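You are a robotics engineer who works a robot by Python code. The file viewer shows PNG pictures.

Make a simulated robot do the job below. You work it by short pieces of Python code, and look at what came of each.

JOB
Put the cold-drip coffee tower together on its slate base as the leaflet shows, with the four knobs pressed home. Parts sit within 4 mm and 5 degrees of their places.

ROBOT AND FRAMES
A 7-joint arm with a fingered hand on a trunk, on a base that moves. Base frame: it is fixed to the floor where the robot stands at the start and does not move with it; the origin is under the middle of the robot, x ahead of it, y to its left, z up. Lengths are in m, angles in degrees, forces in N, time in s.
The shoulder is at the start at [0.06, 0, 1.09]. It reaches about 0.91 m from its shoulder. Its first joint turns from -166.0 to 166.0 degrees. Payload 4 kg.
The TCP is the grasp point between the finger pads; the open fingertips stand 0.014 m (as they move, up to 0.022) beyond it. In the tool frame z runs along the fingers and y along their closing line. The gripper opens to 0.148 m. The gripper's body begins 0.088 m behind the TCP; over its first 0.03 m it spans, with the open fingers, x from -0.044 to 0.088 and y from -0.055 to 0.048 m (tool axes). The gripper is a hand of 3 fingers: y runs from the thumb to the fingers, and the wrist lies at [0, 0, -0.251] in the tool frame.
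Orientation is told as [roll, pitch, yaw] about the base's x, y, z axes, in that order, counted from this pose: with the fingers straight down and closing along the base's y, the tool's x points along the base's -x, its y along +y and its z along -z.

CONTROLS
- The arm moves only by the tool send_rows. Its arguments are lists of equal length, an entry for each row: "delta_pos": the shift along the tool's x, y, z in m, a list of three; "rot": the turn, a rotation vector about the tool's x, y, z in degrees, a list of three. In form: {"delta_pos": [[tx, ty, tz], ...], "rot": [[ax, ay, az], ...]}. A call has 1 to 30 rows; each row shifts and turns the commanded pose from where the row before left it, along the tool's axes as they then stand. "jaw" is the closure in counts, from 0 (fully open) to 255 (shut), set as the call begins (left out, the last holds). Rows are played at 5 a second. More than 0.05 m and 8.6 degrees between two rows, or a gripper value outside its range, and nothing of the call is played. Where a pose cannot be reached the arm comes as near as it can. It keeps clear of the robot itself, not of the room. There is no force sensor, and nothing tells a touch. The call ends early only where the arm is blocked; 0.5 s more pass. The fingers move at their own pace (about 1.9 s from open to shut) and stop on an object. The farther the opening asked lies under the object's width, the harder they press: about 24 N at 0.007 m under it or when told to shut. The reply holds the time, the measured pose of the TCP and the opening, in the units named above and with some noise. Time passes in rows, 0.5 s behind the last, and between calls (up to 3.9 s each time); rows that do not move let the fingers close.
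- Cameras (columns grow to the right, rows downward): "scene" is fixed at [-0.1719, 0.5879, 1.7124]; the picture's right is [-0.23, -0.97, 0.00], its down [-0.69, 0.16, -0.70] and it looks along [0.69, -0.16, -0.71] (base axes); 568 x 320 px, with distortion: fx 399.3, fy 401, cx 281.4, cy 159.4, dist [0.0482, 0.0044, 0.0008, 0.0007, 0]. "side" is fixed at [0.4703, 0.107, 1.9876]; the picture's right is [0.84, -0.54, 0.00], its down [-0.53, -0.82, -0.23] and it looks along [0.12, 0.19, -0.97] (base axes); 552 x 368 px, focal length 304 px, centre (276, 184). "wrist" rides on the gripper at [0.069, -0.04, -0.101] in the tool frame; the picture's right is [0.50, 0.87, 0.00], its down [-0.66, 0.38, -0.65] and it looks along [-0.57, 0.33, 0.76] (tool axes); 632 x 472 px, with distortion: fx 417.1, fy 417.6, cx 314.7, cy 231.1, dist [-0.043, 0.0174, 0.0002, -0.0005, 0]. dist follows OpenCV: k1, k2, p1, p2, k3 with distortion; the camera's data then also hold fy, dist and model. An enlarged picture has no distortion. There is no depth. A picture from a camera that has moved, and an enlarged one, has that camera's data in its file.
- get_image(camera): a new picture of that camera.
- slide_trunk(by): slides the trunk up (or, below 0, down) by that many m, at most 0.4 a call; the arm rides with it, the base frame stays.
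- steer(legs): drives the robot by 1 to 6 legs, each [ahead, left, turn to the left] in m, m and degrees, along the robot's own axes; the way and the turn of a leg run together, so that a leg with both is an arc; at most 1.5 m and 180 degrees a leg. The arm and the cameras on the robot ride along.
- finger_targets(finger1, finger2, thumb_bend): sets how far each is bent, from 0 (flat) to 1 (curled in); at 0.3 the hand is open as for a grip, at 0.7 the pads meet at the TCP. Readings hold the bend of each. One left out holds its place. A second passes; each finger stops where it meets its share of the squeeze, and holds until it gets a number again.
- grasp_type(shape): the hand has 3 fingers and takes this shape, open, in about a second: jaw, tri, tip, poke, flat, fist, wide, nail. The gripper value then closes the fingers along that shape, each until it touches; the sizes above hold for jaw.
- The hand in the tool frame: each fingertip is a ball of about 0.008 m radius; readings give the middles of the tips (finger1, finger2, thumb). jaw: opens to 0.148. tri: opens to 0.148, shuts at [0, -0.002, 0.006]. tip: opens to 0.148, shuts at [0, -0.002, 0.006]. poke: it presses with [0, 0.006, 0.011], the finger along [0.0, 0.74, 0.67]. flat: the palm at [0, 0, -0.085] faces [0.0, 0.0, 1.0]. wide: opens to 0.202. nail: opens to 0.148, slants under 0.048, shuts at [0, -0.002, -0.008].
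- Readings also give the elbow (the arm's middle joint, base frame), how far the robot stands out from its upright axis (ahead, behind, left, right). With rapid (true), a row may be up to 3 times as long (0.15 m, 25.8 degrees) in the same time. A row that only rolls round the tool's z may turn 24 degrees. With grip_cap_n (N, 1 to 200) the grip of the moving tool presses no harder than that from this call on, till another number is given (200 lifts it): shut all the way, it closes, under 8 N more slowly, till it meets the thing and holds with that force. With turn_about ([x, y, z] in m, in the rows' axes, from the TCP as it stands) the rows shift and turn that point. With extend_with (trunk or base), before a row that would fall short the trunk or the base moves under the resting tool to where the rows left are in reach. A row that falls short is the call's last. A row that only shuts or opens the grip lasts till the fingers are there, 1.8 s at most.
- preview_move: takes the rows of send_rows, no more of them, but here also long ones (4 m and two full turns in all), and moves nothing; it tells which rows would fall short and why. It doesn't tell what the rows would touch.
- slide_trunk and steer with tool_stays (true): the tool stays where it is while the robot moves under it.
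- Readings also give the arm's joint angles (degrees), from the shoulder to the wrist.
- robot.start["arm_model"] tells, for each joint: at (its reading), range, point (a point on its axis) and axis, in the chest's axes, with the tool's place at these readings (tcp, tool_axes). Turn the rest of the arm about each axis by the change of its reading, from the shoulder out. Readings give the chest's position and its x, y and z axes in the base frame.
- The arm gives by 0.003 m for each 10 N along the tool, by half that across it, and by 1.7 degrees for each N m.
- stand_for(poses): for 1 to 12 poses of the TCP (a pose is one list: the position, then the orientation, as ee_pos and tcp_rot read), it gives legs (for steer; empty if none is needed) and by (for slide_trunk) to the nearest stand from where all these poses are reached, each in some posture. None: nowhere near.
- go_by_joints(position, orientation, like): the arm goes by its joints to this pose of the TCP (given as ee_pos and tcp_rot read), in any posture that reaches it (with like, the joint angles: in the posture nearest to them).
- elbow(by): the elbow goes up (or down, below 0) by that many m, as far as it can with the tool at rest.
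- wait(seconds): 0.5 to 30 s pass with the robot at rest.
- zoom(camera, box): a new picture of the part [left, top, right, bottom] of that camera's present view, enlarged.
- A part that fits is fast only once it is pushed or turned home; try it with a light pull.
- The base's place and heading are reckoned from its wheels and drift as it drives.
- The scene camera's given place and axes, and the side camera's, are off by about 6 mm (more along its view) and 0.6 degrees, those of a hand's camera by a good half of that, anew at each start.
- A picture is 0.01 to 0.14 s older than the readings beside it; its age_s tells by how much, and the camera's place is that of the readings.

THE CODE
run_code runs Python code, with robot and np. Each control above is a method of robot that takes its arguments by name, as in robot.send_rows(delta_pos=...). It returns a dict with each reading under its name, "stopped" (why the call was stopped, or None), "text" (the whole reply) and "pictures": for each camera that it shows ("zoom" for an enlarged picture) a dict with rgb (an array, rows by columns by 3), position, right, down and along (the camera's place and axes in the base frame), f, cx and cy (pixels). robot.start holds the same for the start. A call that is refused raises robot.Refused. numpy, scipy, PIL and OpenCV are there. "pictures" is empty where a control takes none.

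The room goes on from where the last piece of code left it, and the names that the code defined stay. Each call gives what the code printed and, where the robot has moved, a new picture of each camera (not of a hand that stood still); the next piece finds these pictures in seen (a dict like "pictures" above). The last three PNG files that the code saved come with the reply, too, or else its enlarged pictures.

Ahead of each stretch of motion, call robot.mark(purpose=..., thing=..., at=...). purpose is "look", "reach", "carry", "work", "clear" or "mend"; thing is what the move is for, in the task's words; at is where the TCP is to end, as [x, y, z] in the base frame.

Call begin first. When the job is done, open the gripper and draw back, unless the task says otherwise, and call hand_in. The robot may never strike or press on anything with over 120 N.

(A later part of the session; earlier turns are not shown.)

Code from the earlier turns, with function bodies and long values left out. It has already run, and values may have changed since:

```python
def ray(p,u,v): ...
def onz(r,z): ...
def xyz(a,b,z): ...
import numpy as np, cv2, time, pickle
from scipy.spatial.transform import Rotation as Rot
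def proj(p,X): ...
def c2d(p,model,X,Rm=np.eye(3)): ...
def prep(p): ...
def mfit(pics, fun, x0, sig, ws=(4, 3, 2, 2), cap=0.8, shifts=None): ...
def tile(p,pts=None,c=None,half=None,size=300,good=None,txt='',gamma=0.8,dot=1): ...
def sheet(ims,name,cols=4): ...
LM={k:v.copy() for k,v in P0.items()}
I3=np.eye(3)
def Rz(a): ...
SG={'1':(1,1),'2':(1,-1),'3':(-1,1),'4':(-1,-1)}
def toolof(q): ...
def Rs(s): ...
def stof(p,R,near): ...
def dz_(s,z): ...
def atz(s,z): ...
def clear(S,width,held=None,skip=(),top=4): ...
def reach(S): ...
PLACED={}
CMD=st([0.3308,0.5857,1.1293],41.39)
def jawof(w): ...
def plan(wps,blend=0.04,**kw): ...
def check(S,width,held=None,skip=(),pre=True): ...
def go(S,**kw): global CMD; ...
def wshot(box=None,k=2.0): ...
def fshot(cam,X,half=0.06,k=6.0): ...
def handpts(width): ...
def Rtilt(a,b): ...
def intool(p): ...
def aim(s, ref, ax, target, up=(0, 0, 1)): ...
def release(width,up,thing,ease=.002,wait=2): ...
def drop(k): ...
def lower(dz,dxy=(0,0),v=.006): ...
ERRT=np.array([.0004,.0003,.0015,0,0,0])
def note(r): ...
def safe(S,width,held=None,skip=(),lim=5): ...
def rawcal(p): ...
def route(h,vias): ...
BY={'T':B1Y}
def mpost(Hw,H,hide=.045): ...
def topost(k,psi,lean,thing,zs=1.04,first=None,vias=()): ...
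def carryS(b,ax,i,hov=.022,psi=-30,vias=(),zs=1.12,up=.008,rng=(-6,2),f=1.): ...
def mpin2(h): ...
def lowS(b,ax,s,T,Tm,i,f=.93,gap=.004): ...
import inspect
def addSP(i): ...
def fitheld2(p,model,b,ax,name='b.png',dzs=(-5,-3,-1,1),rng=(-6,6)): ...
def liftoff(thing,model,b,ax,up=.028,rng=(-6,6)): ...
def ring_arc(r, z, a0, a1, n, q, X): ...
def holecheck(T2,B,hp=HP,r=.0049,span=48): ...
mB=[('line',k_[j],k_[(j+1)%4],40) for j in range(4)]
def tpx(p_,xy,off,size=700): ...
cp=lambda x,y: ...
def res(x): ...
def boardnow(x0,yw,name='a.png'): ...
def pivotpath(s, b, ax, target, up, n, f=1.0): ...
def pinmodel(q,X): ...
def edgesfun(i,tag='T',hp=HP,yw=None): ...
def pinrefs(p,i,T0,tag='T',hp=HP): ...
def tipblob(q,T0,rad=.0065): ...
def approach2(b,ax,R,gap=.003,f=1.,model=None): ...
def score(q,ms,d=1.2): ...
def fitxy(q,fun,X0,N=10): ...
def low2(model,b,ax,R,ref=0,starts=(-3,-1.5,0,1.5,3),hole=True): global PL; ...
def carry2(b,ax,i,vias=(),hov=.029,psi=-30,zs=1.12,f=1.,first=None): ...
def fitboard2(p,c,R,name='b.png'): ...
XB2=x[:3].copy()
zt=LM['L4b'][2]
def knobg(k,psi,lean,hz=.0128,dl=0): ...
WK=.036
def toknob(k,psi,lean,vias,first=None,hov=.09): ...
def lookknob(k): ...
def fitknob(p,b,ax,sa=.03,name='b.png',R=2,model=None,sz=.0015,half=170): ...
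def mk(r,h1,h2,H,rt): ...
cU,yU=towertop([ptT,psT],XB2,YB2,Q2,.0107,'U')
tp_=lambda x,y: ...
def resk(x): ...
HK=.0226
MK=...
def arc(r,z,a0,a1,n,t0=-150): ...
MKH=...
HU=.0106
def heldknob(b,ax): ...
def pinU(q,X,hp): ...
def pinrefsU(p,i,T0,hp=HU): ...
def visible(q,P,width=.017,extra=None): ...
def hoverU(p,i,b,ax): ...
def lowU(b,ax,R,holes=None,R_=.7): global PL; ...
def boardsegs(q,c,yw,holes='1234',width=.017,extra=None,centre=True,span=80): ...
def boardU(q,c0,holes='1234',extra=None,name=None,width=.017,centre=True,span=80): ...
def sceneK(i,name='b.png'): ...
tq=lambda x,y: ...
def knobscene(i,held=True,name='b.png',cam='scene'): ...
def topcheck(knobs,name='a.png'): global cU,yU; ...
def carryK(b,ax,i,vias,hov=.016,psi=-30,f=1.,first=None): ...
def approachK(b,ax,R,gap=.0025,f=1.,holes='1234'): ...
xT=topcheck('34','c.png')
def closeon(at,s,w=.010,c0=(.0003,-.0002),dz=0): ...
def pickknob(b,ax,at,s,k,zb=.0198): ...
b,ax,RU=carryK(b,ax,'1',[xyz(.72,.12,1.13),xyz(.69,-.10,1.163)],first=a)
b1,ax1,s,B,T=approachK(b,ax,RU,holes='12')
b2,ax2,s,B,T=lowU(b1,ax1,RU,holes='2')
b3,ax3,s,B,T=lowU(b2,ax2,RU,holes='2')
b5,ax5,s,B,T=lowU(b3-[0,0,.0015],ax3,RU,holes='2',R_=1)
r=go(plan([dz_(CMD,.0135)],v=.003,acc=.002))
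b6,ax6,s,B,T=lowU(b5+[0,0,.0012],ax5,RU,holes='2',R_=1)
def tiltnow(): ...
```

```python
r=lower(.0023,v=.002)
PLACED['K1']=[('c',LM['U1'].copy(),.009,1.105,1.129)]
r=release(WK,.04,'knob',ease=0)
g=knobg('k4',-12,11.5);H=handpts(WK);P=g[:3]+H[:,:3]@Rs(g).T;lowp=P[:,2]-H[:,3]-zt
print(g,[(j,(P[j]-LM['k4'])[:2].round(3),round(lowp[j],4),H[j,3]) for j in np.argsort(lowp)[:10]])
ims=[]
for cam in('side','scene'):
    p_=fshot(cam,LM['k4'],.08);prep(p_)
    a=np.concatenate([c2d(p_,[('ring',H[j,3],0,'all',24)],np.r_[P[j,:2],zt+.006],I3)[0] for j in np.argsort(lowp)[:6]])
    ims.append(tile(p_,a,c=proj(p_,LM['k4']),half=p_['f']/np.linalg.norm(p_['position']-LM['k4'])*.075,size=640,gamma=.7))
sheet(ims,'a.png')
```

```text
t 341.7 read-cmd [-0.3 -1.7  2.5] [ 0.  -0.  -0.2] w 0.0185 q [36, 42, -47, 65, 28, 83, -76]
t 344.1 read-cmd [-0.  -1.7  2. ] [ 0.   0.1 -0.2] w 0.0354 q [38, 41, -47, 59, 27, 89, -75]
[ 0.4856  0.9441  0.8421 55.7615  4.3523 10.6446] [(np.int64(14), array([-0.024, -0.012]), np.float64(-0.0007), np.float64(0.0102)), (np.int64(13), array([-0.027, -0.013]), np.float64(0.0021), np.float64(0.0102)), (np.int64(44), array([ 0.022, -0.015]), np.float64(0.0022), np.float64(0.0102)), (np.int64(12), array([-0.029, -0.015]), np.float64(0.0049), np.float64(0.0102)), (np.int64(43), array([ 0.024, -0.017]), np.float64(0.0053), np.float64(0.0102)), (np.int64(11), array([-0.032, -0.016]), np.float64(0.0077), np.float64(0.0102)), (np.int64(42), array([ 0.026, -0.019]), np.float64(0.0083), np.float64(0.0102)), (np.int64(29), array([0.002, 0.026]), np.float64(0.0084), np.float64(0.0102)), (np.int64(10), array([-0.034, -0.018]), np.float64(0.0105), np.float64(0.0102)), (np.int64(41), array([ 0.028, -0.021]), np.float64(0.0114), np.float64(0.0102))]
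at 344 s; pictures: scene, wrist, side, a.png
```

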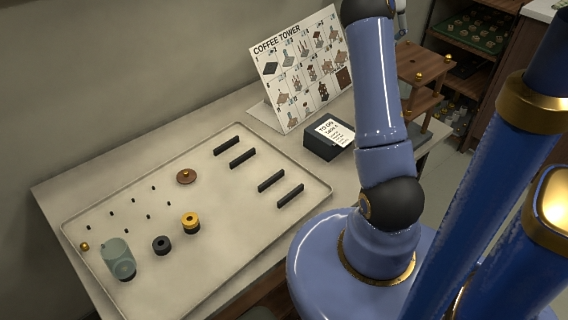

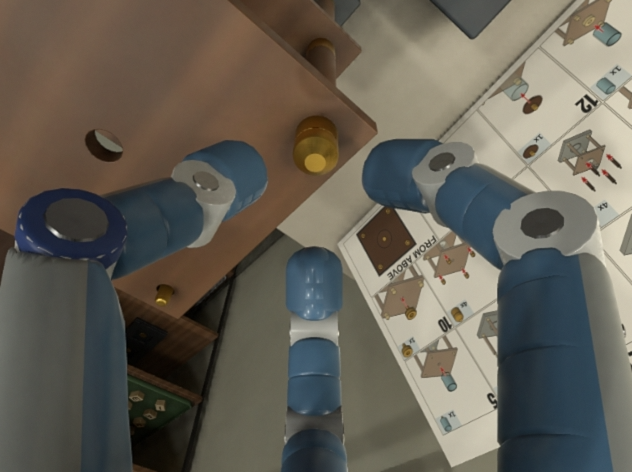

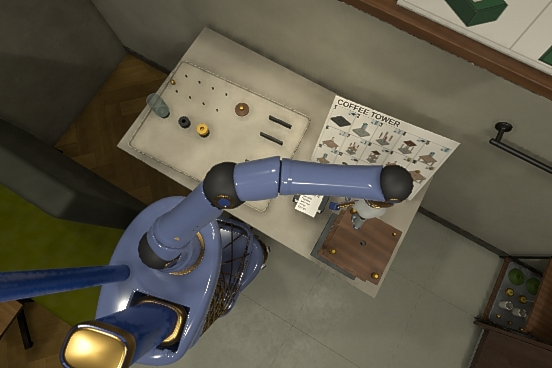

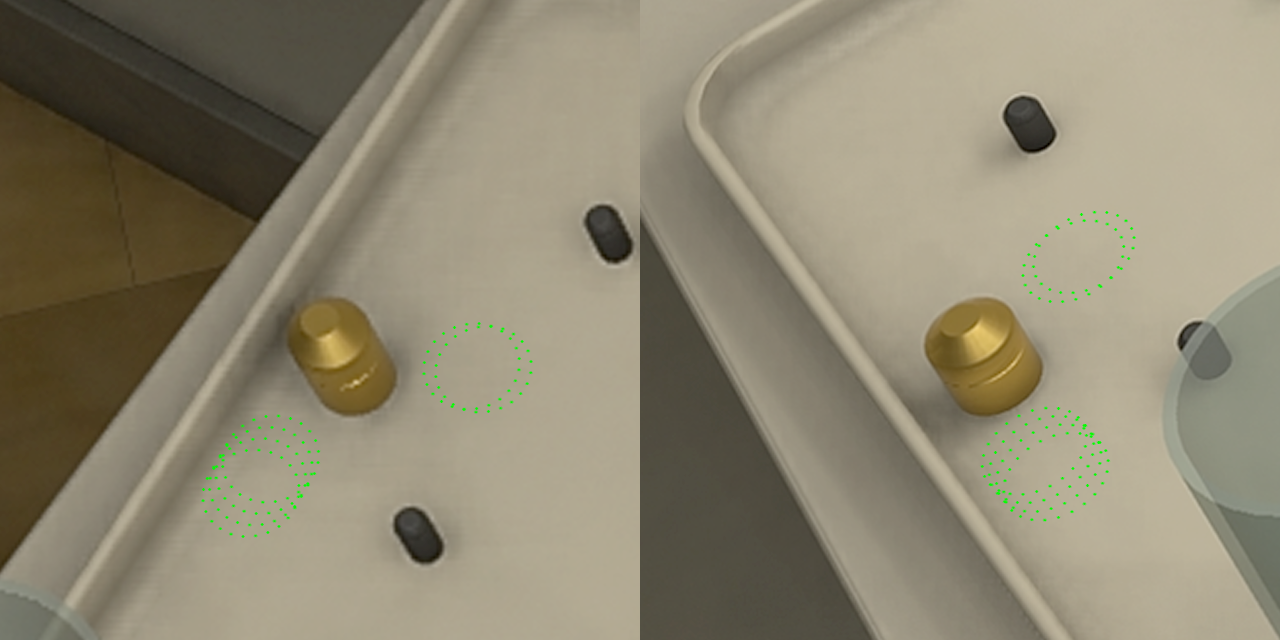

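```python
pl=[]
for cam,pts in(('side',((455,3),(76,600))),('scene',((62,137),(418,638)))):
    p_=fshot(cam,LM['k4'],.08);c0=proj(p_,LM['k4']);hf=p_['f']/np.linalg.norm(p_['position']-LM['k4'])*.075
    rr_=[ray(p_,*(c0+(np.array(x)-320)*hf/320)) for x in pts];P_=[onz(r_,.83) for r_ in rr_];n_=np.cross(P_[0]-p_['position'],P_[1]-p_['position']);n_/=np.linalg.norm(n_);pl.append((n_,n_@p_['position']))
dr=np.cross(pl[0][0],pl[1][0]);dr/=np.linalg.norm(dr);X0=np.linalg.solve(np.array([pl[0][0],pl[1][0],dr]),[pl[0][1],pl[1][1],dr@LM['k4']]);print(X0,dr,np.degrees(np.arctan2(dr[1],dr[0])),'dist',np.linalg.norm((X0-LM['k4'])[:2]),'height',X0[2]-zt)
yr=np.arctan2(dr[1],dr[0]);PLACED['rim']=[('b',np.r_[X0[:2],zt],Rz(yr),np.array([.15,.003,X0[2]-zt+.002]))]
for hz in(.0128,.0145):
  for wk in(.036,.030):
    for psi in(-180,-170,-160,-150,-140,-40,-33,-26,-20):
        g=knobg('k4',psi,11,hz);c=clear(np.array([dz_(g,.1),dz_(g,.05),dz_(g,.02),g]),wk,None,('k4',),3);print(hz,wk,psi,[(a,b) for a,b,_,_ in c],reach(np.array([g])).round(4))
```

```text
[0.4765 0.9614 0.8361] [-0.8587 -0.5124 -0.0139] -149.17527816795 dist 0.0187991928798432 height 0.012429434467362999
0.0128 0.036 -180 [(-10.5, 'rim'), (-1.1, 'tray'), (-1.0, 'pegs')] [0.6609]
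0.0128 0.036 -170 [(-12.0, 'rim'), (-0.6, 'tray'), (4.5, 'pegs')] [0.6609]
0.0128 0.036 -160 [(-9.8, 'rim'), (0.0, 'tray'), (10.4, 'pegs')] [0.6609]
0.0128 0.036 -150 [(-6.0, 'rim'), (0.7, 'tray'), (16.1, 'pegs')] [0.6609]
0.0128 0.036 -140 [(-6.0, 'rim'), (0.0, 'tray'), (21.5, 'pegs')] [0.6609]
0.0128 0.036 -40 [(-9.8, 'rim'), (-4.8, 'g2'), (0.0, 'tray')] [0.6609]
0.0128 0.036 -33 [(-7.0, 'rim'), (0.5, 'tray'), (3.5, 'g2')] [0.6609]
0.0128 0.036 -26 [(-6.0, 'rim'), (0.4, 'tray'), (13.2, 'g2')] [0.6609]
0.0128 0.036 -20 [(-6.0, 'rim'), (0.0, 'tray'), (21.5, 'pegs')] [0.6609]
0.0128 0.03 -180 [(-11.1, 'rim'), (-0.6, 'tray'), (0.3, 'pegs')] [0.6609]
0.0128 0.03 -170 [(-10.7, 'rim'), (-0.2, 'tray'), (5.3, 'pegs')] [0.6609]
0.0128 0.03 -160 [(-8.4, 'rim'), (0.4, 'tray'), (10.6, 'pegs')] [0.6609]
0.0128 0.03 -150 [(-6.1, 'rim'), (1.0, 'tray'), (16.0, 'pegs')] [0.6609]
0.0128 0.03 -140 [(-6.6, 'rim'), (0.4, 'tray'), (21.1, 'pegs')] [0.6609]
0.0128 0.03 -40 [(-8.4, 'rim'), (-4.8, 'g2'), (0.4, 'tray')] [0.6609]
0.0128 0.03 -33 [(-5.7, 'rim'), (0.8, 'tray'), (3.5, 'g2')] [0.6609]
0.0128 0.03 -26 [(-6.5, 'rim'), (0.8, 'tray'), (13.2, 'g2')] [0.6609]
0.0128 0.03 -20 [(-6.6, 'rim'), (0.4, 'tray'), (21.1, 'pegs')] [0.6609]
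0.0145 0.036 -180 [(-9.4, 'rim'), (-0.2, 'pegs'), (0.6, 'tray')] [0.6607]
0.0145 0.036 -170 [(-10.3, 'rim'), (1.1, 'tray'), (5.0, 'pegs')] [0.6607]
0.0145 0.036 -160 [(-9.1, 'rim'), (1.7, 'tray'), (10.8, 'pegs')] [0.6607]
0.0145 0.036 -150 [(-5.5, 'rim'), (2.4, 'tray'), (16.3, 'pegs')] [0.6607]
0.0145 0.036 -140 [(-4.3, 'rim'), (1.7, 'tray'), (21.5, 'pegs')] [0.6607]
0.0145 0.036 -40 [(-9.1, 'rim'), (-4.8, 'g2'), (1.7, 'tray')] [0.6607]
0.0145 0.036 -33 [(-6.7, 'rim'), (2.2, 'tray'), (3.5, 'g2')] [0.6607]
0.0145 0.036 -26 [(-4.3, 'rim'), (2.1, 'tray'), (13.2, 'g2')] [0.6607]
0.0145 0.036 -20 [(-4.3, 'rim'), (1.7, 'tray'), (21.5, 'pegs')] [0.6607]
0.0145 0.03 -180 [(-9.4, 'rim'), (1.1, 'tray'), (1.3, 'pegs')] [0.6607]
0.0145 0.03 -170 [(-10.2, 'rim'), (1.5, 'tray'), (5.9, 'pegs')] [0.6607]
0.0145 0.03 -160 [(-7.5, 'rim'), (2.1, 'tray'), (11.1, 'pegs')] [0.6607]
0.0145 0.03 -150 [(-4.6, 'rim'), (2.7, 'tray'), (16.3, 'pegs')] [0.6607]
0.0145 0.03 -140 [(-4.9, 'rim'), (2.1, 'tray'), (21.2, 'pegs')] [0.6607]
0.0145 0.03 -40 [(-7.5, 'rim'), (-4.8, 'g2'), (2.1, 'tray')] [0.6607]
0.0145 0.03 -33 [(-5.4, 'rim'), (2.5, 'tray'), (3.5, 'g2')] [0.6607]
0.0145 0.03 -26 [(-4.8, 'rim'), (2.5, 'tray'), (13.2, 'g2')] [0.6607]
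0.0145 0.03 -20 [(-4.9, 'rim'), (2.1, 'tray'), (21.2, 'pegs')] [0.6607]
at 344 s; pictures: 2011_zoom.png, 2012_zoom.png, 2013_zoom.png
```

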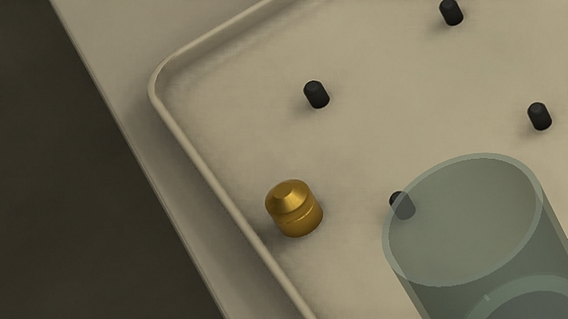

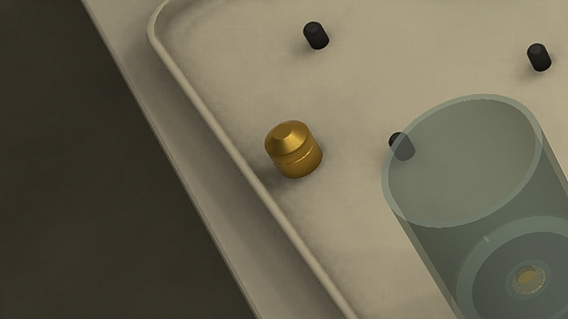

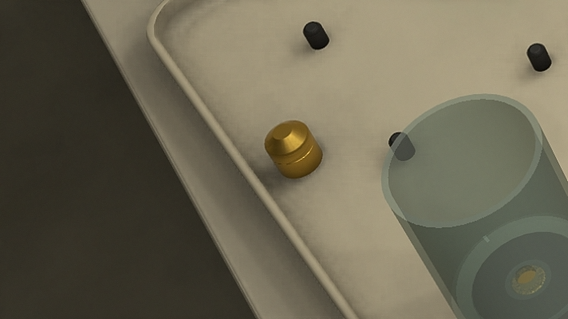

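```python
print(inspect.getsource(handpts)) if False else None
H=handpts(.036);print(H[[0,4,5,9,10,14,15,29,30,44]].round(4))
nr=np.array([-dr[1],dr[0],0]);nr*=np.sign(nr@(X0-LM['k4']))/np.linalg.norm(nr);print(nr)
def k4clear(g,wk):
    H=handpts(wk)[:45];P=g[:3]+H[:,:3]@Rs(g).T;rad=np.minimum(H[:,3],.009)
    u=(P-X0)@nr;rim=np.hypot(u,np.maximum(P[:,2]-(zt+.0101),0))-.0023-rad
    k=np.linalg.norm((P-LM['k4'])[:,:2],axis=1);kn=np.hypot(np.maximum(k-.0088,0),np.maximum(P[:,2]-(zt+.019),0))-rad
    return rim.min()*1e3,kn.min()*1e3,(P[:,2]-rad-zt).min()*1e3
res_=[]
for psi in range(-175,-134,5):
  for wk in(.030,.034,.038):
    for d in(.004,.006,.008):
      for t in(-.002,0,.002):
        for dl in(0,15):
          g=knobg('k4',psi,11.5,.0142,dl);g[:3]+=-nr*d+dr*t*np.array([1,1,0])
          a_=k4clear(g,wk);res_.append((min(a_[0],a_[1]),psi,wk,d,t,dl,np.round(a_,1),reach(np.array([g]))[0].round(4)))
res_.sort(key=lambda x:-x[0])
for x in res_[:12]:print(x)
for psi in(-165,-160,-155,-150,-145):
  for dl in(0,15):
    g=knobg('k4',psi,11.5,.0142,dl);g[:3]-=nr*.002;print(psi,dl,'closed',np.round(k4clear(g,.0165),1),'at touch',np.round(k4clear(g,.024),1))
```

```text
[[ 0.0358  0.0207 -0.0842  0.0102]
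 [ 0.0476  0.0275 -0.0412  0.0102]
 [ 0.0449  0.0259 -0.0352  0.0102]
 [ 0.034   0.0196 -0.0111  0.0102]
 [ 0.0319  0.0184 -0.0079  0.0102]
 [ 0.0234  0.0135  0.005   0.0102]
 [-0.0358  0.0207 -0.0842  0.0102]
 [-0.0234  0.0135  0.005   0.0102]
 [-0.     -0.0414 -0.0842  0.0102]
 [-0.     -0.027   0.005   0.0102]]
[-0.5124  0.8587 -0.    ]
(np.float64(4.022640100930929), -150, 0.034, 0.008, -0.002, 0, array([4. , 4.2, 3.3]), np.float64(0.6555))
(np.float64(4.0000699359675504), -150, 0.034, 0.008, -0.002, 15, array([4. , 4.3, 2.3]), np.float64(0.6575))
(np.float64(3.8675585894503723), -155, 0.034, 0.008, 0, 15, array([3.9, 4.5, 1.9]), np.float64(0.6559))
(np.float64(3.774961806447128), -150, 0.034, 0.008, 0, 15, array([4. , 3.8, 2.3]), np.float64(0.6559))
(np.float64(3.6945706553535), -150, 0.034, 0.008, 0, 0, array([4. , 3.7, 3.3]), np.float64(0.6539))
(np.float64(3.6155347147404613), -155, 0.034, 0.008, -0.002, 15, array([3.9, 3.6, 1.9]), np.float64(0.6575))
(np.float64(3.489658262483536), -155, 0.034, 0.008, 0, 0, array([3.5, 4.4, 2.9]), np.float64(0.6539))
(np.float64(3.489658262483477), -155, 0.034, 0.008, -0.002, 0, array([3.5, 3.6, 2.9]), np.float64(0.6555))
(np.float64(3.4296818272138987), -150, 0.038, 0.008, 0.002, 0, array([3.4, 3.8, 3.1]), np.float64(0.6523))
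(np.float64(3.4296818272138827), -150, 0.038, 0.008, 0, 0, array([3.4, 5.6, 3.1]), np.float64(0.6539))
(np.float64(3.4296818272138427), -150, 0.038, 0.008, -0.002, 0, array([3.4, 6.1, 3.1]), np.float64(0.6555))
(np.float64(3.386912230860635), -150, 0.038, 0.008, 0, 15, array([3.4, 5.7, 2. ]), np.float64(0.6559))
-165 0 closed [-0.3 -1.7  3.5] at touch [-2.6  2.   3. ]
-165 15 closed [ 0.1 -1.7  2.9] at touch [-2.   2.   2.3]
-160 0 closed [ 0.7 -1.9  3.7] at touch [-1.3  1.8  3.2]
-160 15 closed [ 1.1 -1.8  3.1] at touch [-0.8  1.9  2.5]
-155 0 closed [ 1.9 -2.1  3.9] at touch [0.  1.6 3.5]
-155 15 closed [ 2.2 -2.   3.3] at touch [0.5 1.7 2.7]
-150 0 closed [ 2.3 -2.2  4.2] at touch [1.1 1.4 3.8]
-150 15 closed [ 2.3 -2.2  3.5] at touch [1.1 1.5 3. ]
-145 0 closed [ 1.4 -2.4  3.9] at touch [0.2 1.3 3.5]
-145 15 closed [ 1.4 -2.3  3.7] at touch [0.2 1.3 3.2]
at 344 s; pictures: none, as the robot has not moved
```

```python
g4=knobg('k4',-150,11.5,.0145);g4[:3]+=-nr*.008+dr*np.array([1,1,0])*(-.001);print(k4clear(g4,.035))
g=g4-ERRT;h=dz_(g,.025);h2=dz_(g,.12);h2[:2]+=[-.003,-.012]
S=plan(route(h2,[xyz(.72,-.05,1.16)])+[h2,h],[.1,.07],slow=lambda D:np.where(np.linalg.norm(D[:,:3]-h[:3],axis=1)<.03,.02,1))
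check(S,.035);safe(S,.035);robot.mark(purpose='reach',thing='knob',at=g[:3].tolist());r=go(S,jaw=jawof(.035))
b,ax,at,s=lookknob('k4')
```

```text
(np.float64(4.068457242238333), np.float64(5.137117411049351), np.float64(3.5768035114974728))
rows 26 reach 0.465..0.652 psi -149..-31 clear [(10.1, 'k4', 26, 44), (15.3, 'rim', 26, 44), (21.7, 'K1', 1, 29), (24.6, 'pegs', 26, 29)]
rows 26 reach 0.652 clear [(10.1, 'k4'), (15.3, 'rim'), (21.7, 'K1')]
t 349.8 read-cmd [ 2.5 -1.6  4.2] [-0.2  0.2  0.1] w 0.0357 q [-35, 79, -37, 34, 41, 61, 47]
in hand [ 1.47 -9.77 47.26] axis [ 0.1743  0.1045 -0.9791] fit 0.42 0.54 sd [0.33 0.15 0.65]
at tips [ 8.9941 -5.2658  5.    ] map [ 9.6161 -6.6263  5.    ] bottom 47.29961138717352 47.25729612346711
at 350 s; pictures: scene, wrist, side, a.png
```

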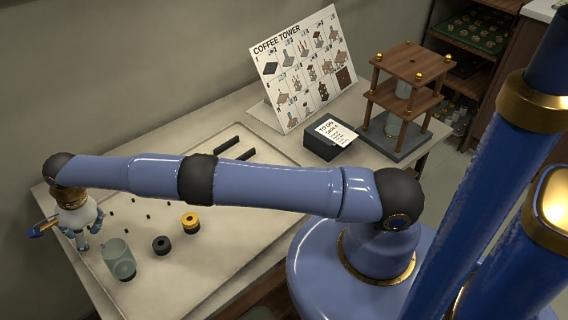

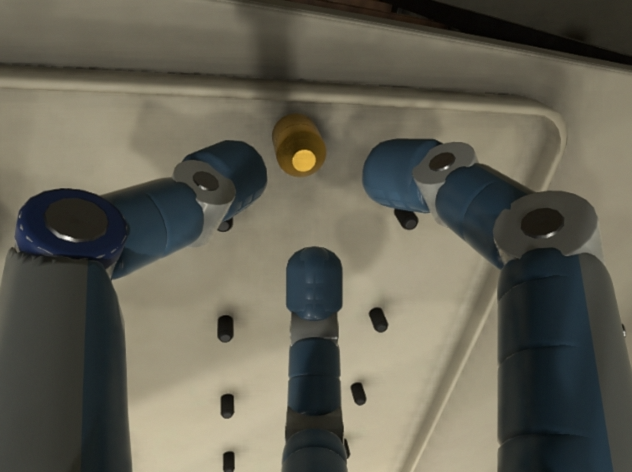

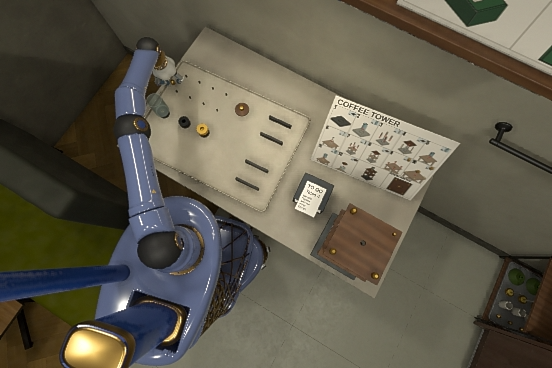

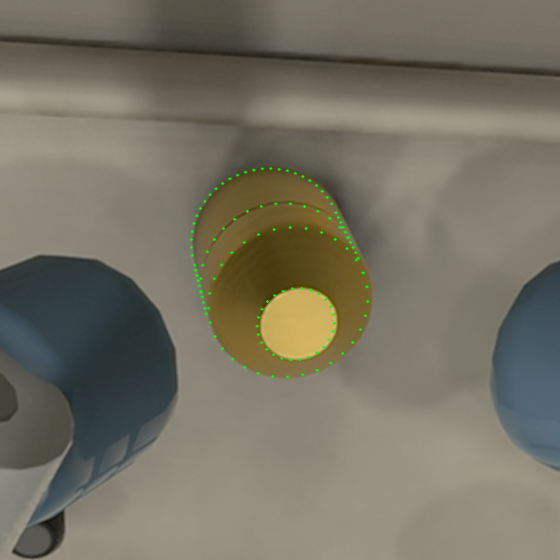

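```python
bot=LM['k4']-[0,0,HK-.0002];bdes=Rs(g4).T@(bot-g4[:3]);d=Rs(s)@(b-bdes);print(bdes*1e3,d*1e3)
g=CMD.copy();g[:3]+=d+[0,0,.001]
r=go(plan([dz_(g,.014),g],.008,v=.007,acc=.004))
b,ax,at,s=lookknob('k4');print('to go',Rs(s)@(b-bdes)*1e3)
st_=s.copy();st_[:3]+=bot-(s[:3]+Rs(s)@b);print(k4clear(st_,.035))
```

```text
[ 4.4302 -5.5197 20.812 ] [ -1.6572   1.5313 -26.8535]
t 351.2 read-cmd [ 1.3 -1.7  2.1] [-0.1  0.2  0.1] w 0.0357 q [-35, 82, -36, 33, 41, 59, 48]
in hand [ 4.96 -4.77 20.8 ] axis [ 0.1734  0.103  -0.9795] fit 0.87 0.46 sd [0.18 0.11 0.31]
at tips [ 7.7548 -3.1062  5.    ] map [ 8.3419 -4.3018  5.    ] bottom 21.16134891693726 20.79902885807231
to go [0.6686 0.6046 0.1817]
(np.float64(4.15982192080125), np.float64(4.178470329158003), np.float64(3.316106820810072))
at 351 s; pictures: scene, wrist, side, a.png
```

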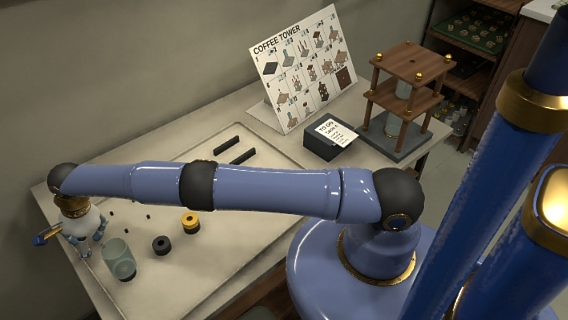

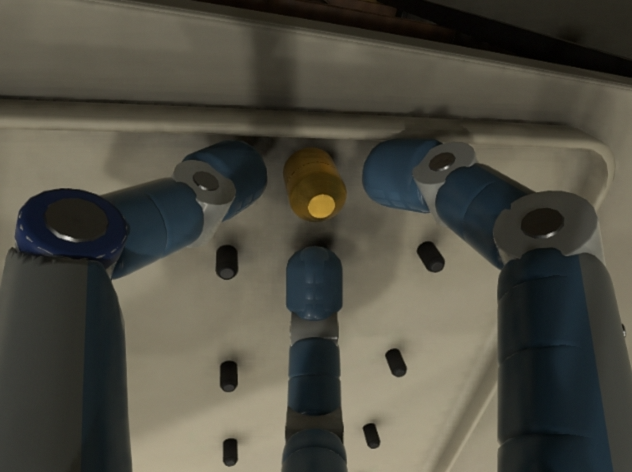

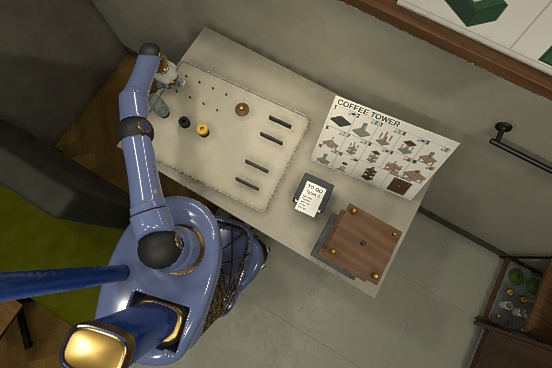

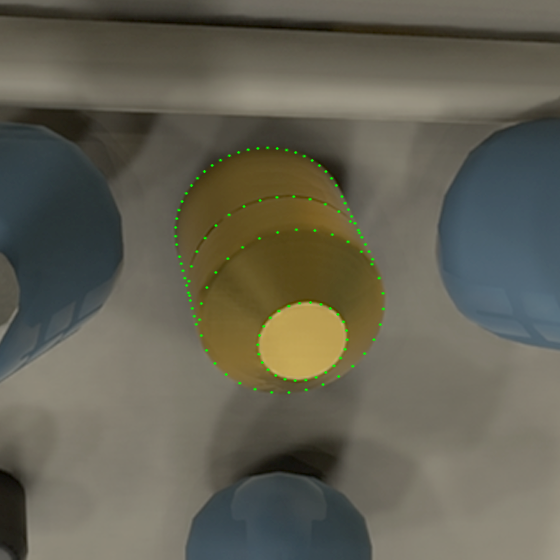

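```python
full=Rs(s)@np.r_[at[:2]-[.0003,-.0002],0];full[2]=0;un=full@nr;ut=full-nr*un;print(un,ut)
for f_,wk in((0,.027),(.0045,.027),(.0045,.024),(.0058,.024),(.0058,.0165)):
    t_=st_.copy();t_[:3]+=nr*f_+ut*(f_>0);print(f_,wk,np.round(k4clear(t_,wk),1))
g1=CMD.copy();g1[:3]+=nr*.0045+ut;g2_=CMD.copy();g2_[:3]+=nr*.0058+ut
print(reach(np.array([g1,g2_])))
go(np.array([CMD,g1]),jaw=jawof(.027))
r=go(np.array([CMD,g2_,g2_,g2_]),jaw=jawof(.010));print(r['fingertips'])
robot.mark(purpose='carry',thing='knob',at=dz_(CMD,.025)[:3].tolist())
up=dz_(CMD,.025);up[:3]-=nr*.003
r=go(plan([up],v=.012,acc=.005));print(r['fingertips'])
p=wshot();b,ax=fitknob(p,b-np.r_[at[:2],0]+[.002,-.001,-.0015],ax*[.7,.7,1],model=MK,half=120,sa=.08);drop('k4')
```

```text
0.007937339609962943 [0.0002 0.0001 0.    ]
0 0.027 [5.5 0.4 3.7]
0.0045 0.027 [2.  2.3 3.7]
0.0045 0.024 [2.5 0.8 3.9]
0.0058 0.024 [1.5 1.4 3.9]
0.0058 0.0165 [ 2.7 -2.2  4.3]
[0.658  0.6588]
t 351.8 read-cmd [ 1.8 -1.6  2.9] [-0.1  0.2  0.1] w 0.0296 q [-35, 83, -37, 30, 41, 60, 49]
t 352.5 read-cmd [ 1.8 -2.   3. ] [-0.2  0.2  0.1] w 0.0256 q [-34, 84, -37, 28, 40, 61, 50]
[[0.0115, 0.0068, 0.0023], [-0.0103, 0.0057, 0.0021], [-0.0005, -0.0152, 0.0026]]
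t 353.8 read-cmd [ 1.9 -1.2  2.7] [-0.2  0.2  0.1] w 0.0258 q [-35, 80, -36, 32, 40, 61, 48]
[[0.0115, 0.0068, 0.0023], [-0.0103, 0.0057, 0.0021], [-0.0005, -0.0152, 0.0026]]
in hand [-1.95 -3.25 19.38] axis [ 0.2372  0.0836 -0.9679] fit 0.54 0.44 sd [0.29 0.21 0.53]
at 354 s; pictures: scene, wrist, side, b.png
```

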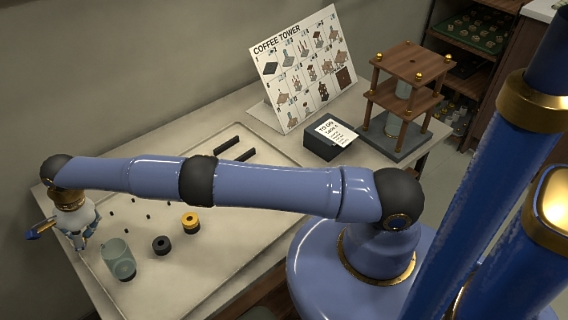

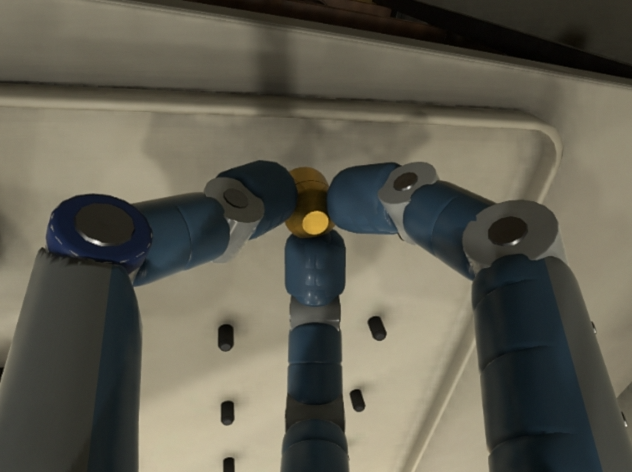

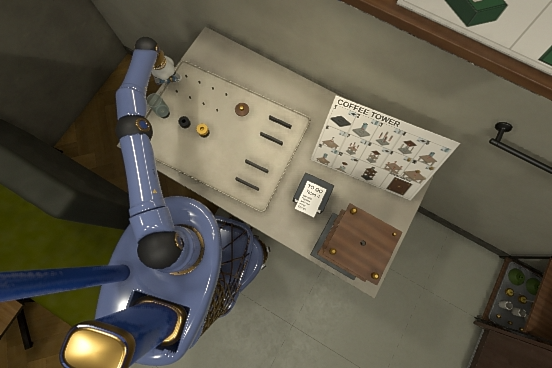

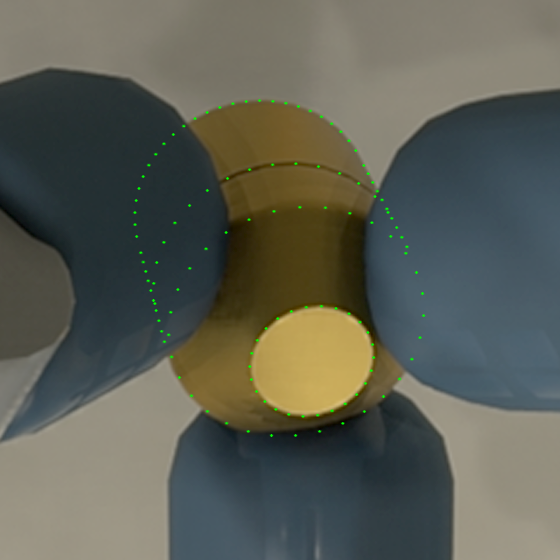

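```python
def arcv(r,z,a0,a1,n,b,ax):
    q=intool(p);e1=np.cross([0,1,0],ax);e1/=np.linalg.norm(e1);v=np.array([e1,np.cross(ax,e1),ax])@(q['position']-b);return arc(r,z,a0,a1,n,np.degrees(np.arctan2(v[1],v[0])))
MKH0=MKH
MK4=arcv(.0088,0,-60,8,20,b,ax)+arcv(.0088,.0112,-50,0,12,b,ax)+[('ring',.00405,HK,'all',26)]+arcv(.0087,.0174,75,190,16,b,ax)
b,ax=fitknob(p,b,ax,model=MK4,half=120,R=.5,name='a.png')
r=robot.wait(seconds=2);note(r);print(r['fingertips'])
p=wshot();bb,axx=fitknob(p,b,ax,model=MK4,half=120,R=1)
```

```text
in hand [-2.06 -3.26 19.52] axis [ 0.2389  0.0864 -0.9672] fit 0.77 0.39 sd [0.32 0.21 0.55]
t 355.8 read-cmd [ 1.9 -1.2  2.6] [-0.2  0.2  0.1] w 0.0258 q [-35, 80, -36, 32, 40, 61, 48]
[[0.0115, 0.0068, 0.0023], [-0.0103, 0.0057, 0.0021], [-0.0005, -0.0152, 0.0026]]
in hand [-2.63 -3.09 20.56] axis [ 0.2353  0.0922 -0.9676] fit 0.85 0.37 sd [0.3  0.22 0.54]
at 356 s; pictures: scene, wrist, side, a.png, b.png
```

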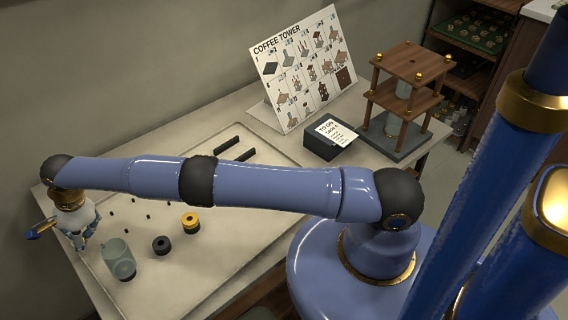

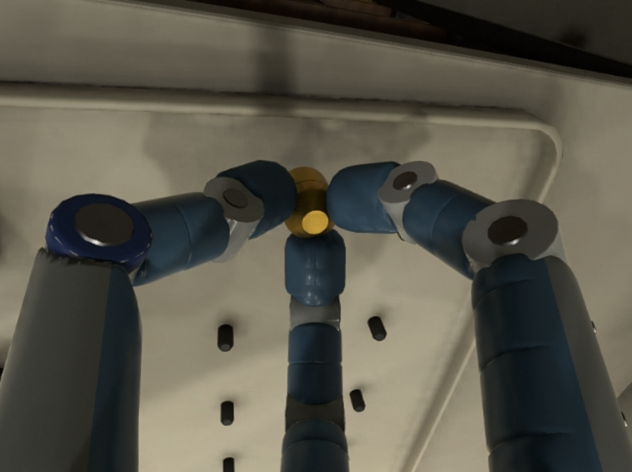

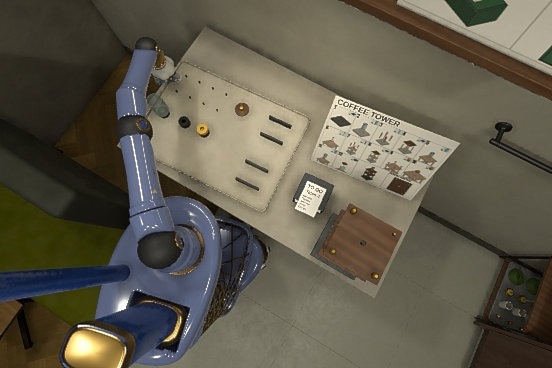

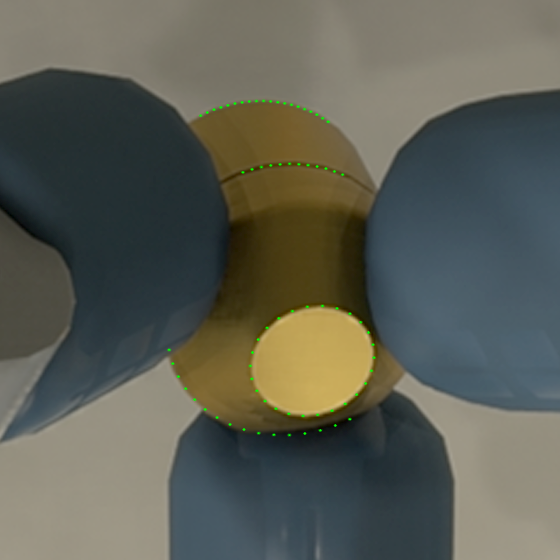

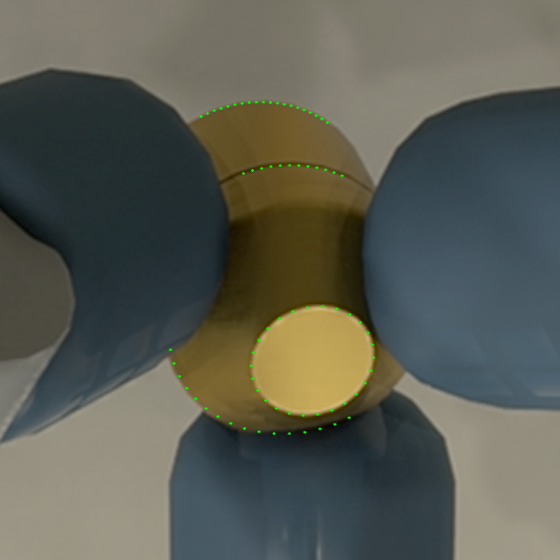

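```python
b=(b+bb)/2;ax=(ax+axx)/2;ax/=np.linalg.norm(ax);MKH=MK4
a=atz(CMD,.99);a[:2]+=[.005,-.02]
b,ax,RU=carryK(b,ax,'2',[xyz(.74,.14,1.15),xyz(.685,-.12,1.182),xyz(.685,-.33,1.178)],first=a,psi=-150,hov=.02)
```

```text
rows 28 reach 0.653 clear [(19.1, 'SP2'), (23.1, 'rim'), (29.1, 'K1')]
t 362.7 read-cmd [ 0.5 -2.1  3.7] [ 0.1 -0.1  0.1] w 0.0257 q [52, 53, -56, 44, 49, 83, 42]
in hand [-2.34 -2.99 21.07] axis [ 0.2636  0.09   -0.9604] fit 0.59 0.36 sd [0.34 0.24 0.62]
pin [ 0.7876 -0.0269  1.1156] 0.67 0.3 hole-pin [-0.79 -1.09  0.  ] 0.71
board [0.6984 0.     1.1063] [-0.    0.07  0.09] 0.82 0.26 157
pin-hole [ 0.99  1.7  10.6 ] bottom-pin [ 0.05 -1.66 21.71] axis [ 1.65 -0.07]
at 363 s; pictures: scene, wrist, side, b.png, c.png
```

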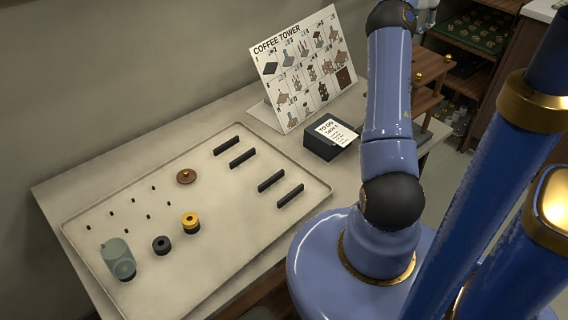

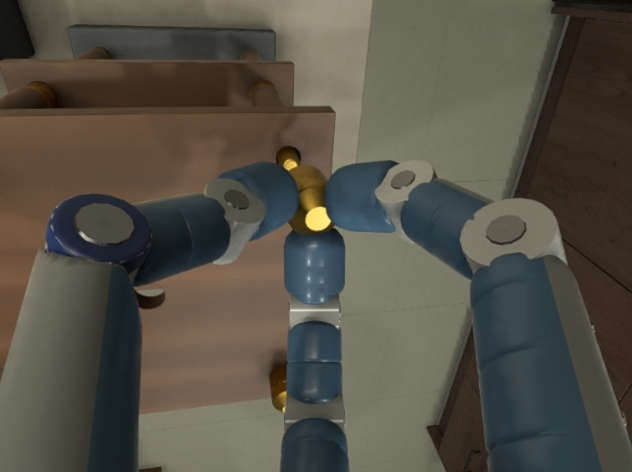

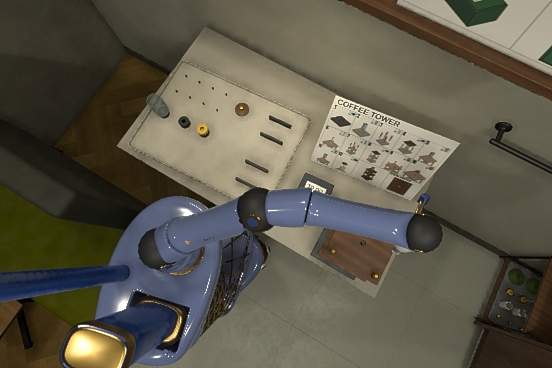

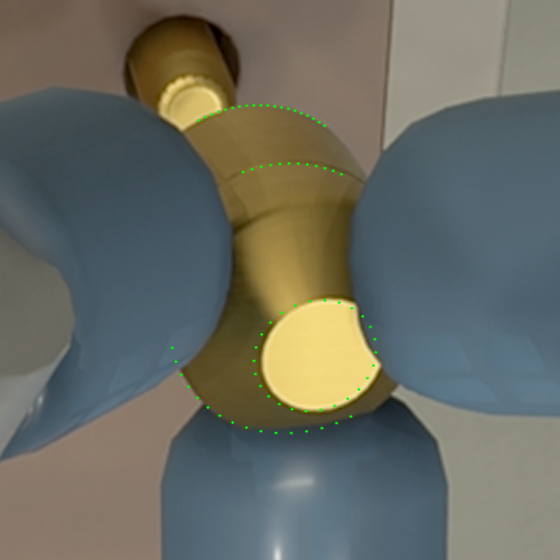

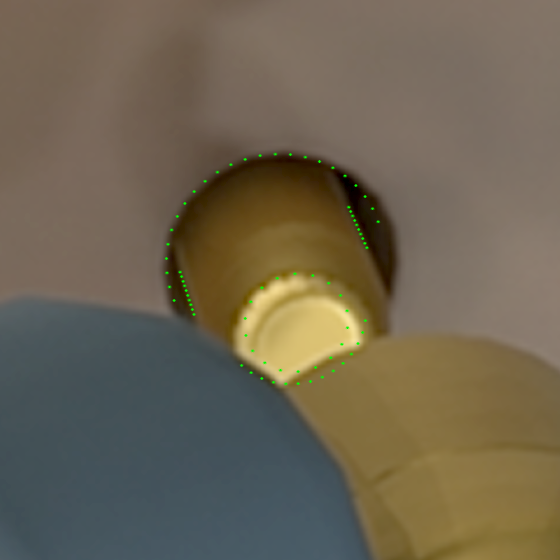

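```python
p=wshot();pH=p
def mk4(b,ax): return arcv(.0088,0,-60,15,22,b,ax)+arcv(.0088,.0112,-45,10,12,b,ax)+arcv(.00405,HK,0,250,30,b,ax)+arcv(.0087,.0174,100,190,14,b,ax)
def fitk4(p,b,ax,name='b.png'):
    q=intool(p);prep(p);q['_g']=p['_g'];best=None;m=mk4(b,ax);v=(b-q['position']);v/=np.linalg.norm(v)
    for da in(-.02,.02,.06):
        for db in(-.03,0,.03):
            for t in(-1,0,1):
                a2=ax+[da,db,0];a2/=np.linalg.norm(a2);e1=np.cross([0,1,0],a2);e1/=np.linalg.norm(e1);B=np.array([e1,np.cross(a2,e1),a2]).T
                f=lambda x:[(m,x[:3],B@Rtilt(*x[3:]))];x,sd,fr,rms=mfit([q],f,[*(b+v*t*1e-3),0,0],(.002,.002,.0015,.03,.03),(6,4,3,2));sc=score(q,f(x))
                if best is None or sc>best[0]:best=(sc,x[:3].copy(),f(x)[0][2],fr,rms)
    sc,b,Rn,fr,rms=best;print('in hand',(b*1e3).round(2),'axis',Rn[:,2].round(4),round(fr,2),round(rms,2))
    if name: sheet([tile(q,c2d(q,m,b,Rn)[0],c=proj(q,b+Rn[:,2]*.011),half=100,size=700,gamma=.65)],name)
    return b,Rn[:,2]
b,ax=fitk4(p,b,ax)
q=rawcal(p);T0=RU['T'];H0=T0-RU['off']
def pin4(X): return ring_arc(.0022,0,-110,80,16,q,T0)+ring_arc(.003,-.0007,-100,80,16,q,T0)+[('side',.004,-HU+.001,-.004,10)]
T,fr,rms=fitxy(q,lambda X:[(pin4(X),X,I3)],T0,6);Hh,fr2,_=fitxy(q,lambda X:[(ring_arc(.0049,0,-110,110,30,q,H0),X,I3)],H0,4);print('pin',T,fr,rms,'hole',Hh,fr2,'board-fit hole',H0,(T-Hh)*1e3)
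sheet([tile(q,np.r_[c2d(q,pin4(T),T,I3)[0],c2d(q,ring_arc(.0049,0,-110,110,30,q,H0),Hh,I3)[0]],c=proj(q,T-[0,0,.005]),half=50,size=640,gamma=.6)],'c.png')
```

```text
in hand [-2.52 -2.95 21.37] axis [ 0.2702  0.1131 -0.9561] 0.79 0.24
pin [ 0.7871 -0.0275  1.1168] 0.7307692307692307 0.2982788206477686 hole [ 0.7871 -0.0276  1.1062] 0.6666666666666666 board-fit hole [ 0.7869 -0.0282  1.1062] [-0.0369  0.1738 10.6   ]
at 363 s; pictures: b.png, c.png
```

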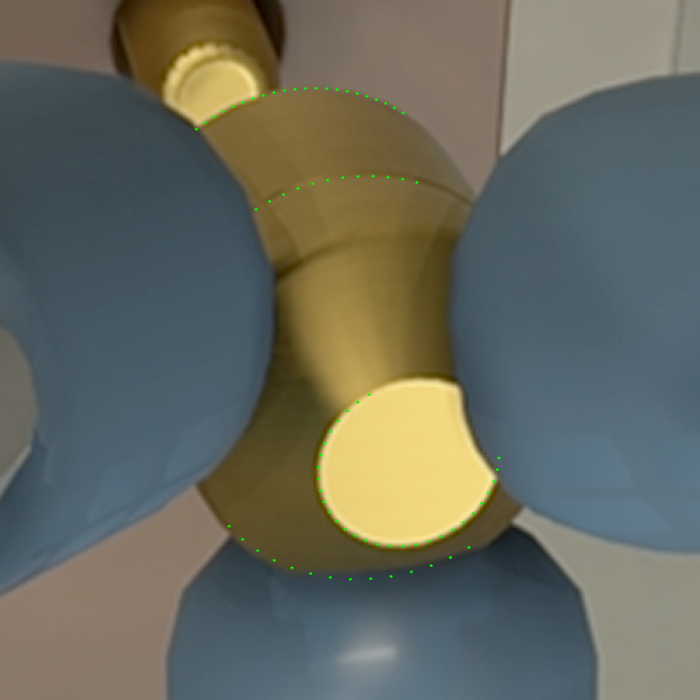

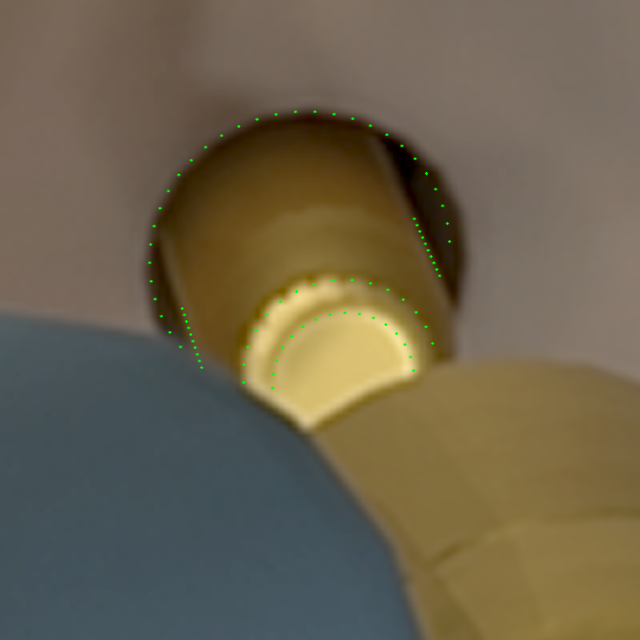

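```python
RU['T']=T.copy();RU['off']=T-H0;RU['s']=stof(*toolof(q),CMD[3]);s=RU['s'];print((s[:3]+Rs(s)@b-T)*1e3,np.degrees(Rs(s)@ax))
def lowU4(b,ax,R,holes='12'):
    global PL
    p=PL=wshot();b,ax=fitk4(p,b,ax,None);q=rawcal(p);s=stof(*toolof(q),CMD[3]);o=np.r_[SG[R['i']],0]*.0657
    cb,Rb,a=boardU(q,R['c'],holes=holes,extra=heldknob(b,ax),span=70);T=cb+Rb@o+R['off'];B=s[:3]+Rs(s)@b
    print('knob-pin',((B-T)*1e3).round(2),'axis',np.degrees(Rs(s)@ax)[:2].round(2))
    e1=np.cross([0,1,0],ax);e1/=np.linalg.norm(e1);a=np.r_[a,c2d(intool(p),mk4(b,ax),b,np.array([e1,np.cross(ax,e1),ax]).T)[0],c2d(q,[('side',.004,-HU+.001,-.004,10)],T,I3)[0]]
    sheet([tile(q,a,c=(q['cx'],q['cy']-100),half=640,size=560,gamma=.65),tile(q,a,c=proj(q,B+[0,0,.004]),half=110,size=560,gamma=.6)],'a.png')
    return b,ax,s,B,T
g=aim(s,b+[0,0,.0003],ax,T+[0,0,.0028]);S=plan([dz_(g,.006),g],.005,v=.008,acc=.005,w=2.);print(len(S),reach(S).max(),g);go(S)
b1,ax1,s,B,T=lowU4(b,ax,RU,'2')
```

```text
[ 0.7731 -0.7373 21.3872] [ 2.0745 -1.4017 57.2411]
5 0.6354082632274282 [   0.7829   -0.0253    1.1365 -179.099    15.8857   -6.3631]
t 363.8 read-cmd [ 1.1 -2.1  1.9] [ 0.1 -0.   0.1] w 0.0257 q [46, 52, -59, 55, 51, 76, 37]
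in hand [-2.04 -3.43 20.32] axis [ 0.2859  0.1164 -0.9512] 0.86 0.34
board [0.697  0.0005 1.1047] [ 0.06 -0.06  0.04] 0.93 0.26 138
knob-pin [0.49 1.41 3.51] axis [ 0.87 -0.33]
at 364 s; pictures: scene, wrist, side, a.png
```

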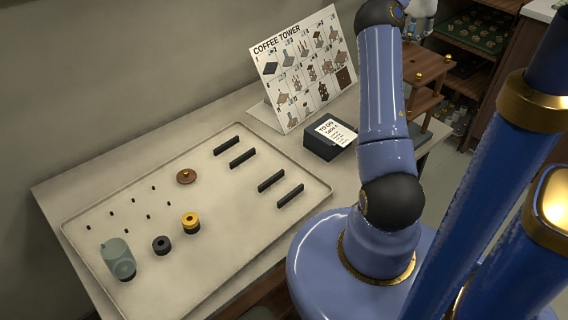

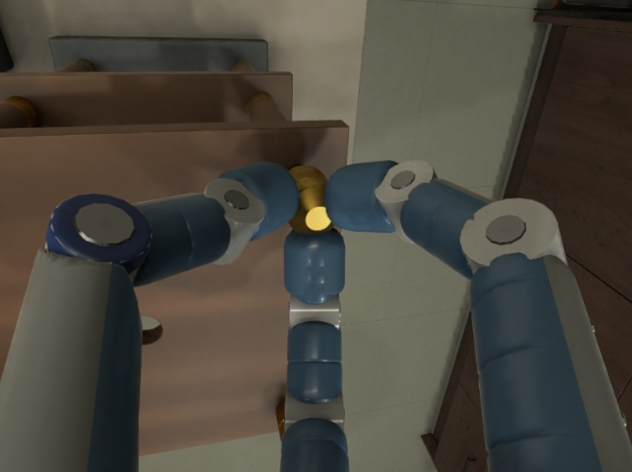

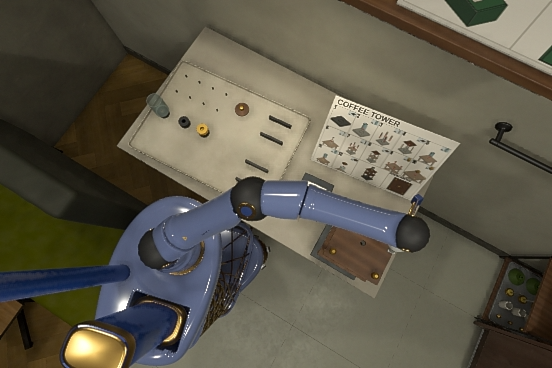

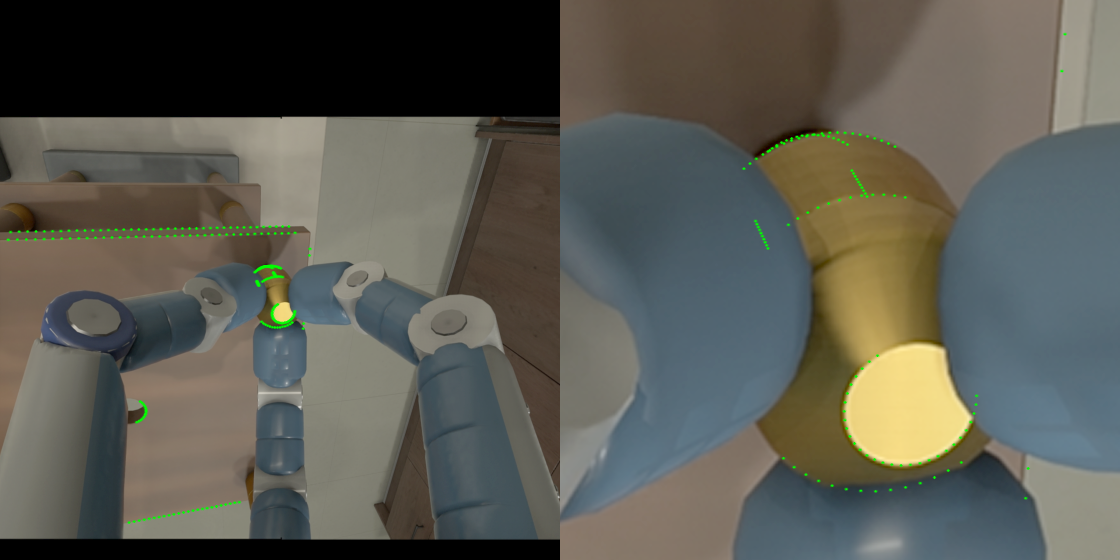

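```python
def edgefit2(q,c0,name=None):
    w=.0846;m=[('line',(w,-w+.002,0),(w,w-.03,0),60),('line',(w,-w+.002,-.0103),(w,w-.03,-.0103),40),('line',(w-.001,-w,0),(w-.014,-w,0),40),('line',(w,-w,-.001),(w,-w,-.009),10),('line',(-w,.0,0),(-w,-.045,0),30)]
    m+=[x for x in boardsegs(q,c0,BY['U'],'',extra=heldknob(b1,ax1)) if np.hypot(*x[1][:2])<.01]
    f=lambda x:[(m,x[:3],Rot.from_rotvec(x[3:]).as_matrix()@Rz(BY['U']))];best=None
    for d in [(i,j,0) for i in(-1,0,1) for j in(-1,0,1)]:
        x,sd,fr,rms=mfit([q],f,[*(c0+np.array(d)*1e-3),0,0,0],[.003,.003,.002,.003,.003,.005],(5,4,3,2));sc=score(q,f(x))
        if best is None or sc>best[0]:best=(sc,x,fr,rms)
    _,x,fr,rms=best;Hh=x[:3]+f(x)[0][2]@(np.r_[SG['2'],0]*.0657);print('board',x[:3],np.degrees(x[3:]).round(2),round(fr,2),round(rms,2),'hole',Hh)
    a=np.r_[c2d(q,*f(x)[0])[0],c2d(q,ring_arc(.0049,0,-90,90,20,q,Hh),Hh,I3)[0]]
    return Hh,tile(q,a,c=proj(q,Hh)+[30,0],half=130,size=560,gamma=.6)
qH=rawcal(pH);prep(qH);H1,t1=edgefit2(qH,RU['c']);off2=RU['T']-H1;print('pin-hole',off2*1e3)
qL=rawcal(PL);prep(qL);H2,t2=edgefit2(qL,np.array([.697,.0005,1.1047]));print('knob-pin',(B-(H2+off2))*1e3);sheet([t1,t2],'a.png')
```

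```text
board [0.6983 0.0001 1.1063] [-0.03  0.06  0.07] 0.93 0.19 hole [ 0.7869 -0.0281  1.1063]
pin-hole [ 0.2299  0.6493 10.5875]
board [0.6969 0.0006 1.1045] [0.   0.05 0.07] 0.91 0.25 hole [ 0.7854 -0.0276  1.1044]
knob-pin [0.5677 1.3754 3.9256]
at 364 s; pictures: a.png
```

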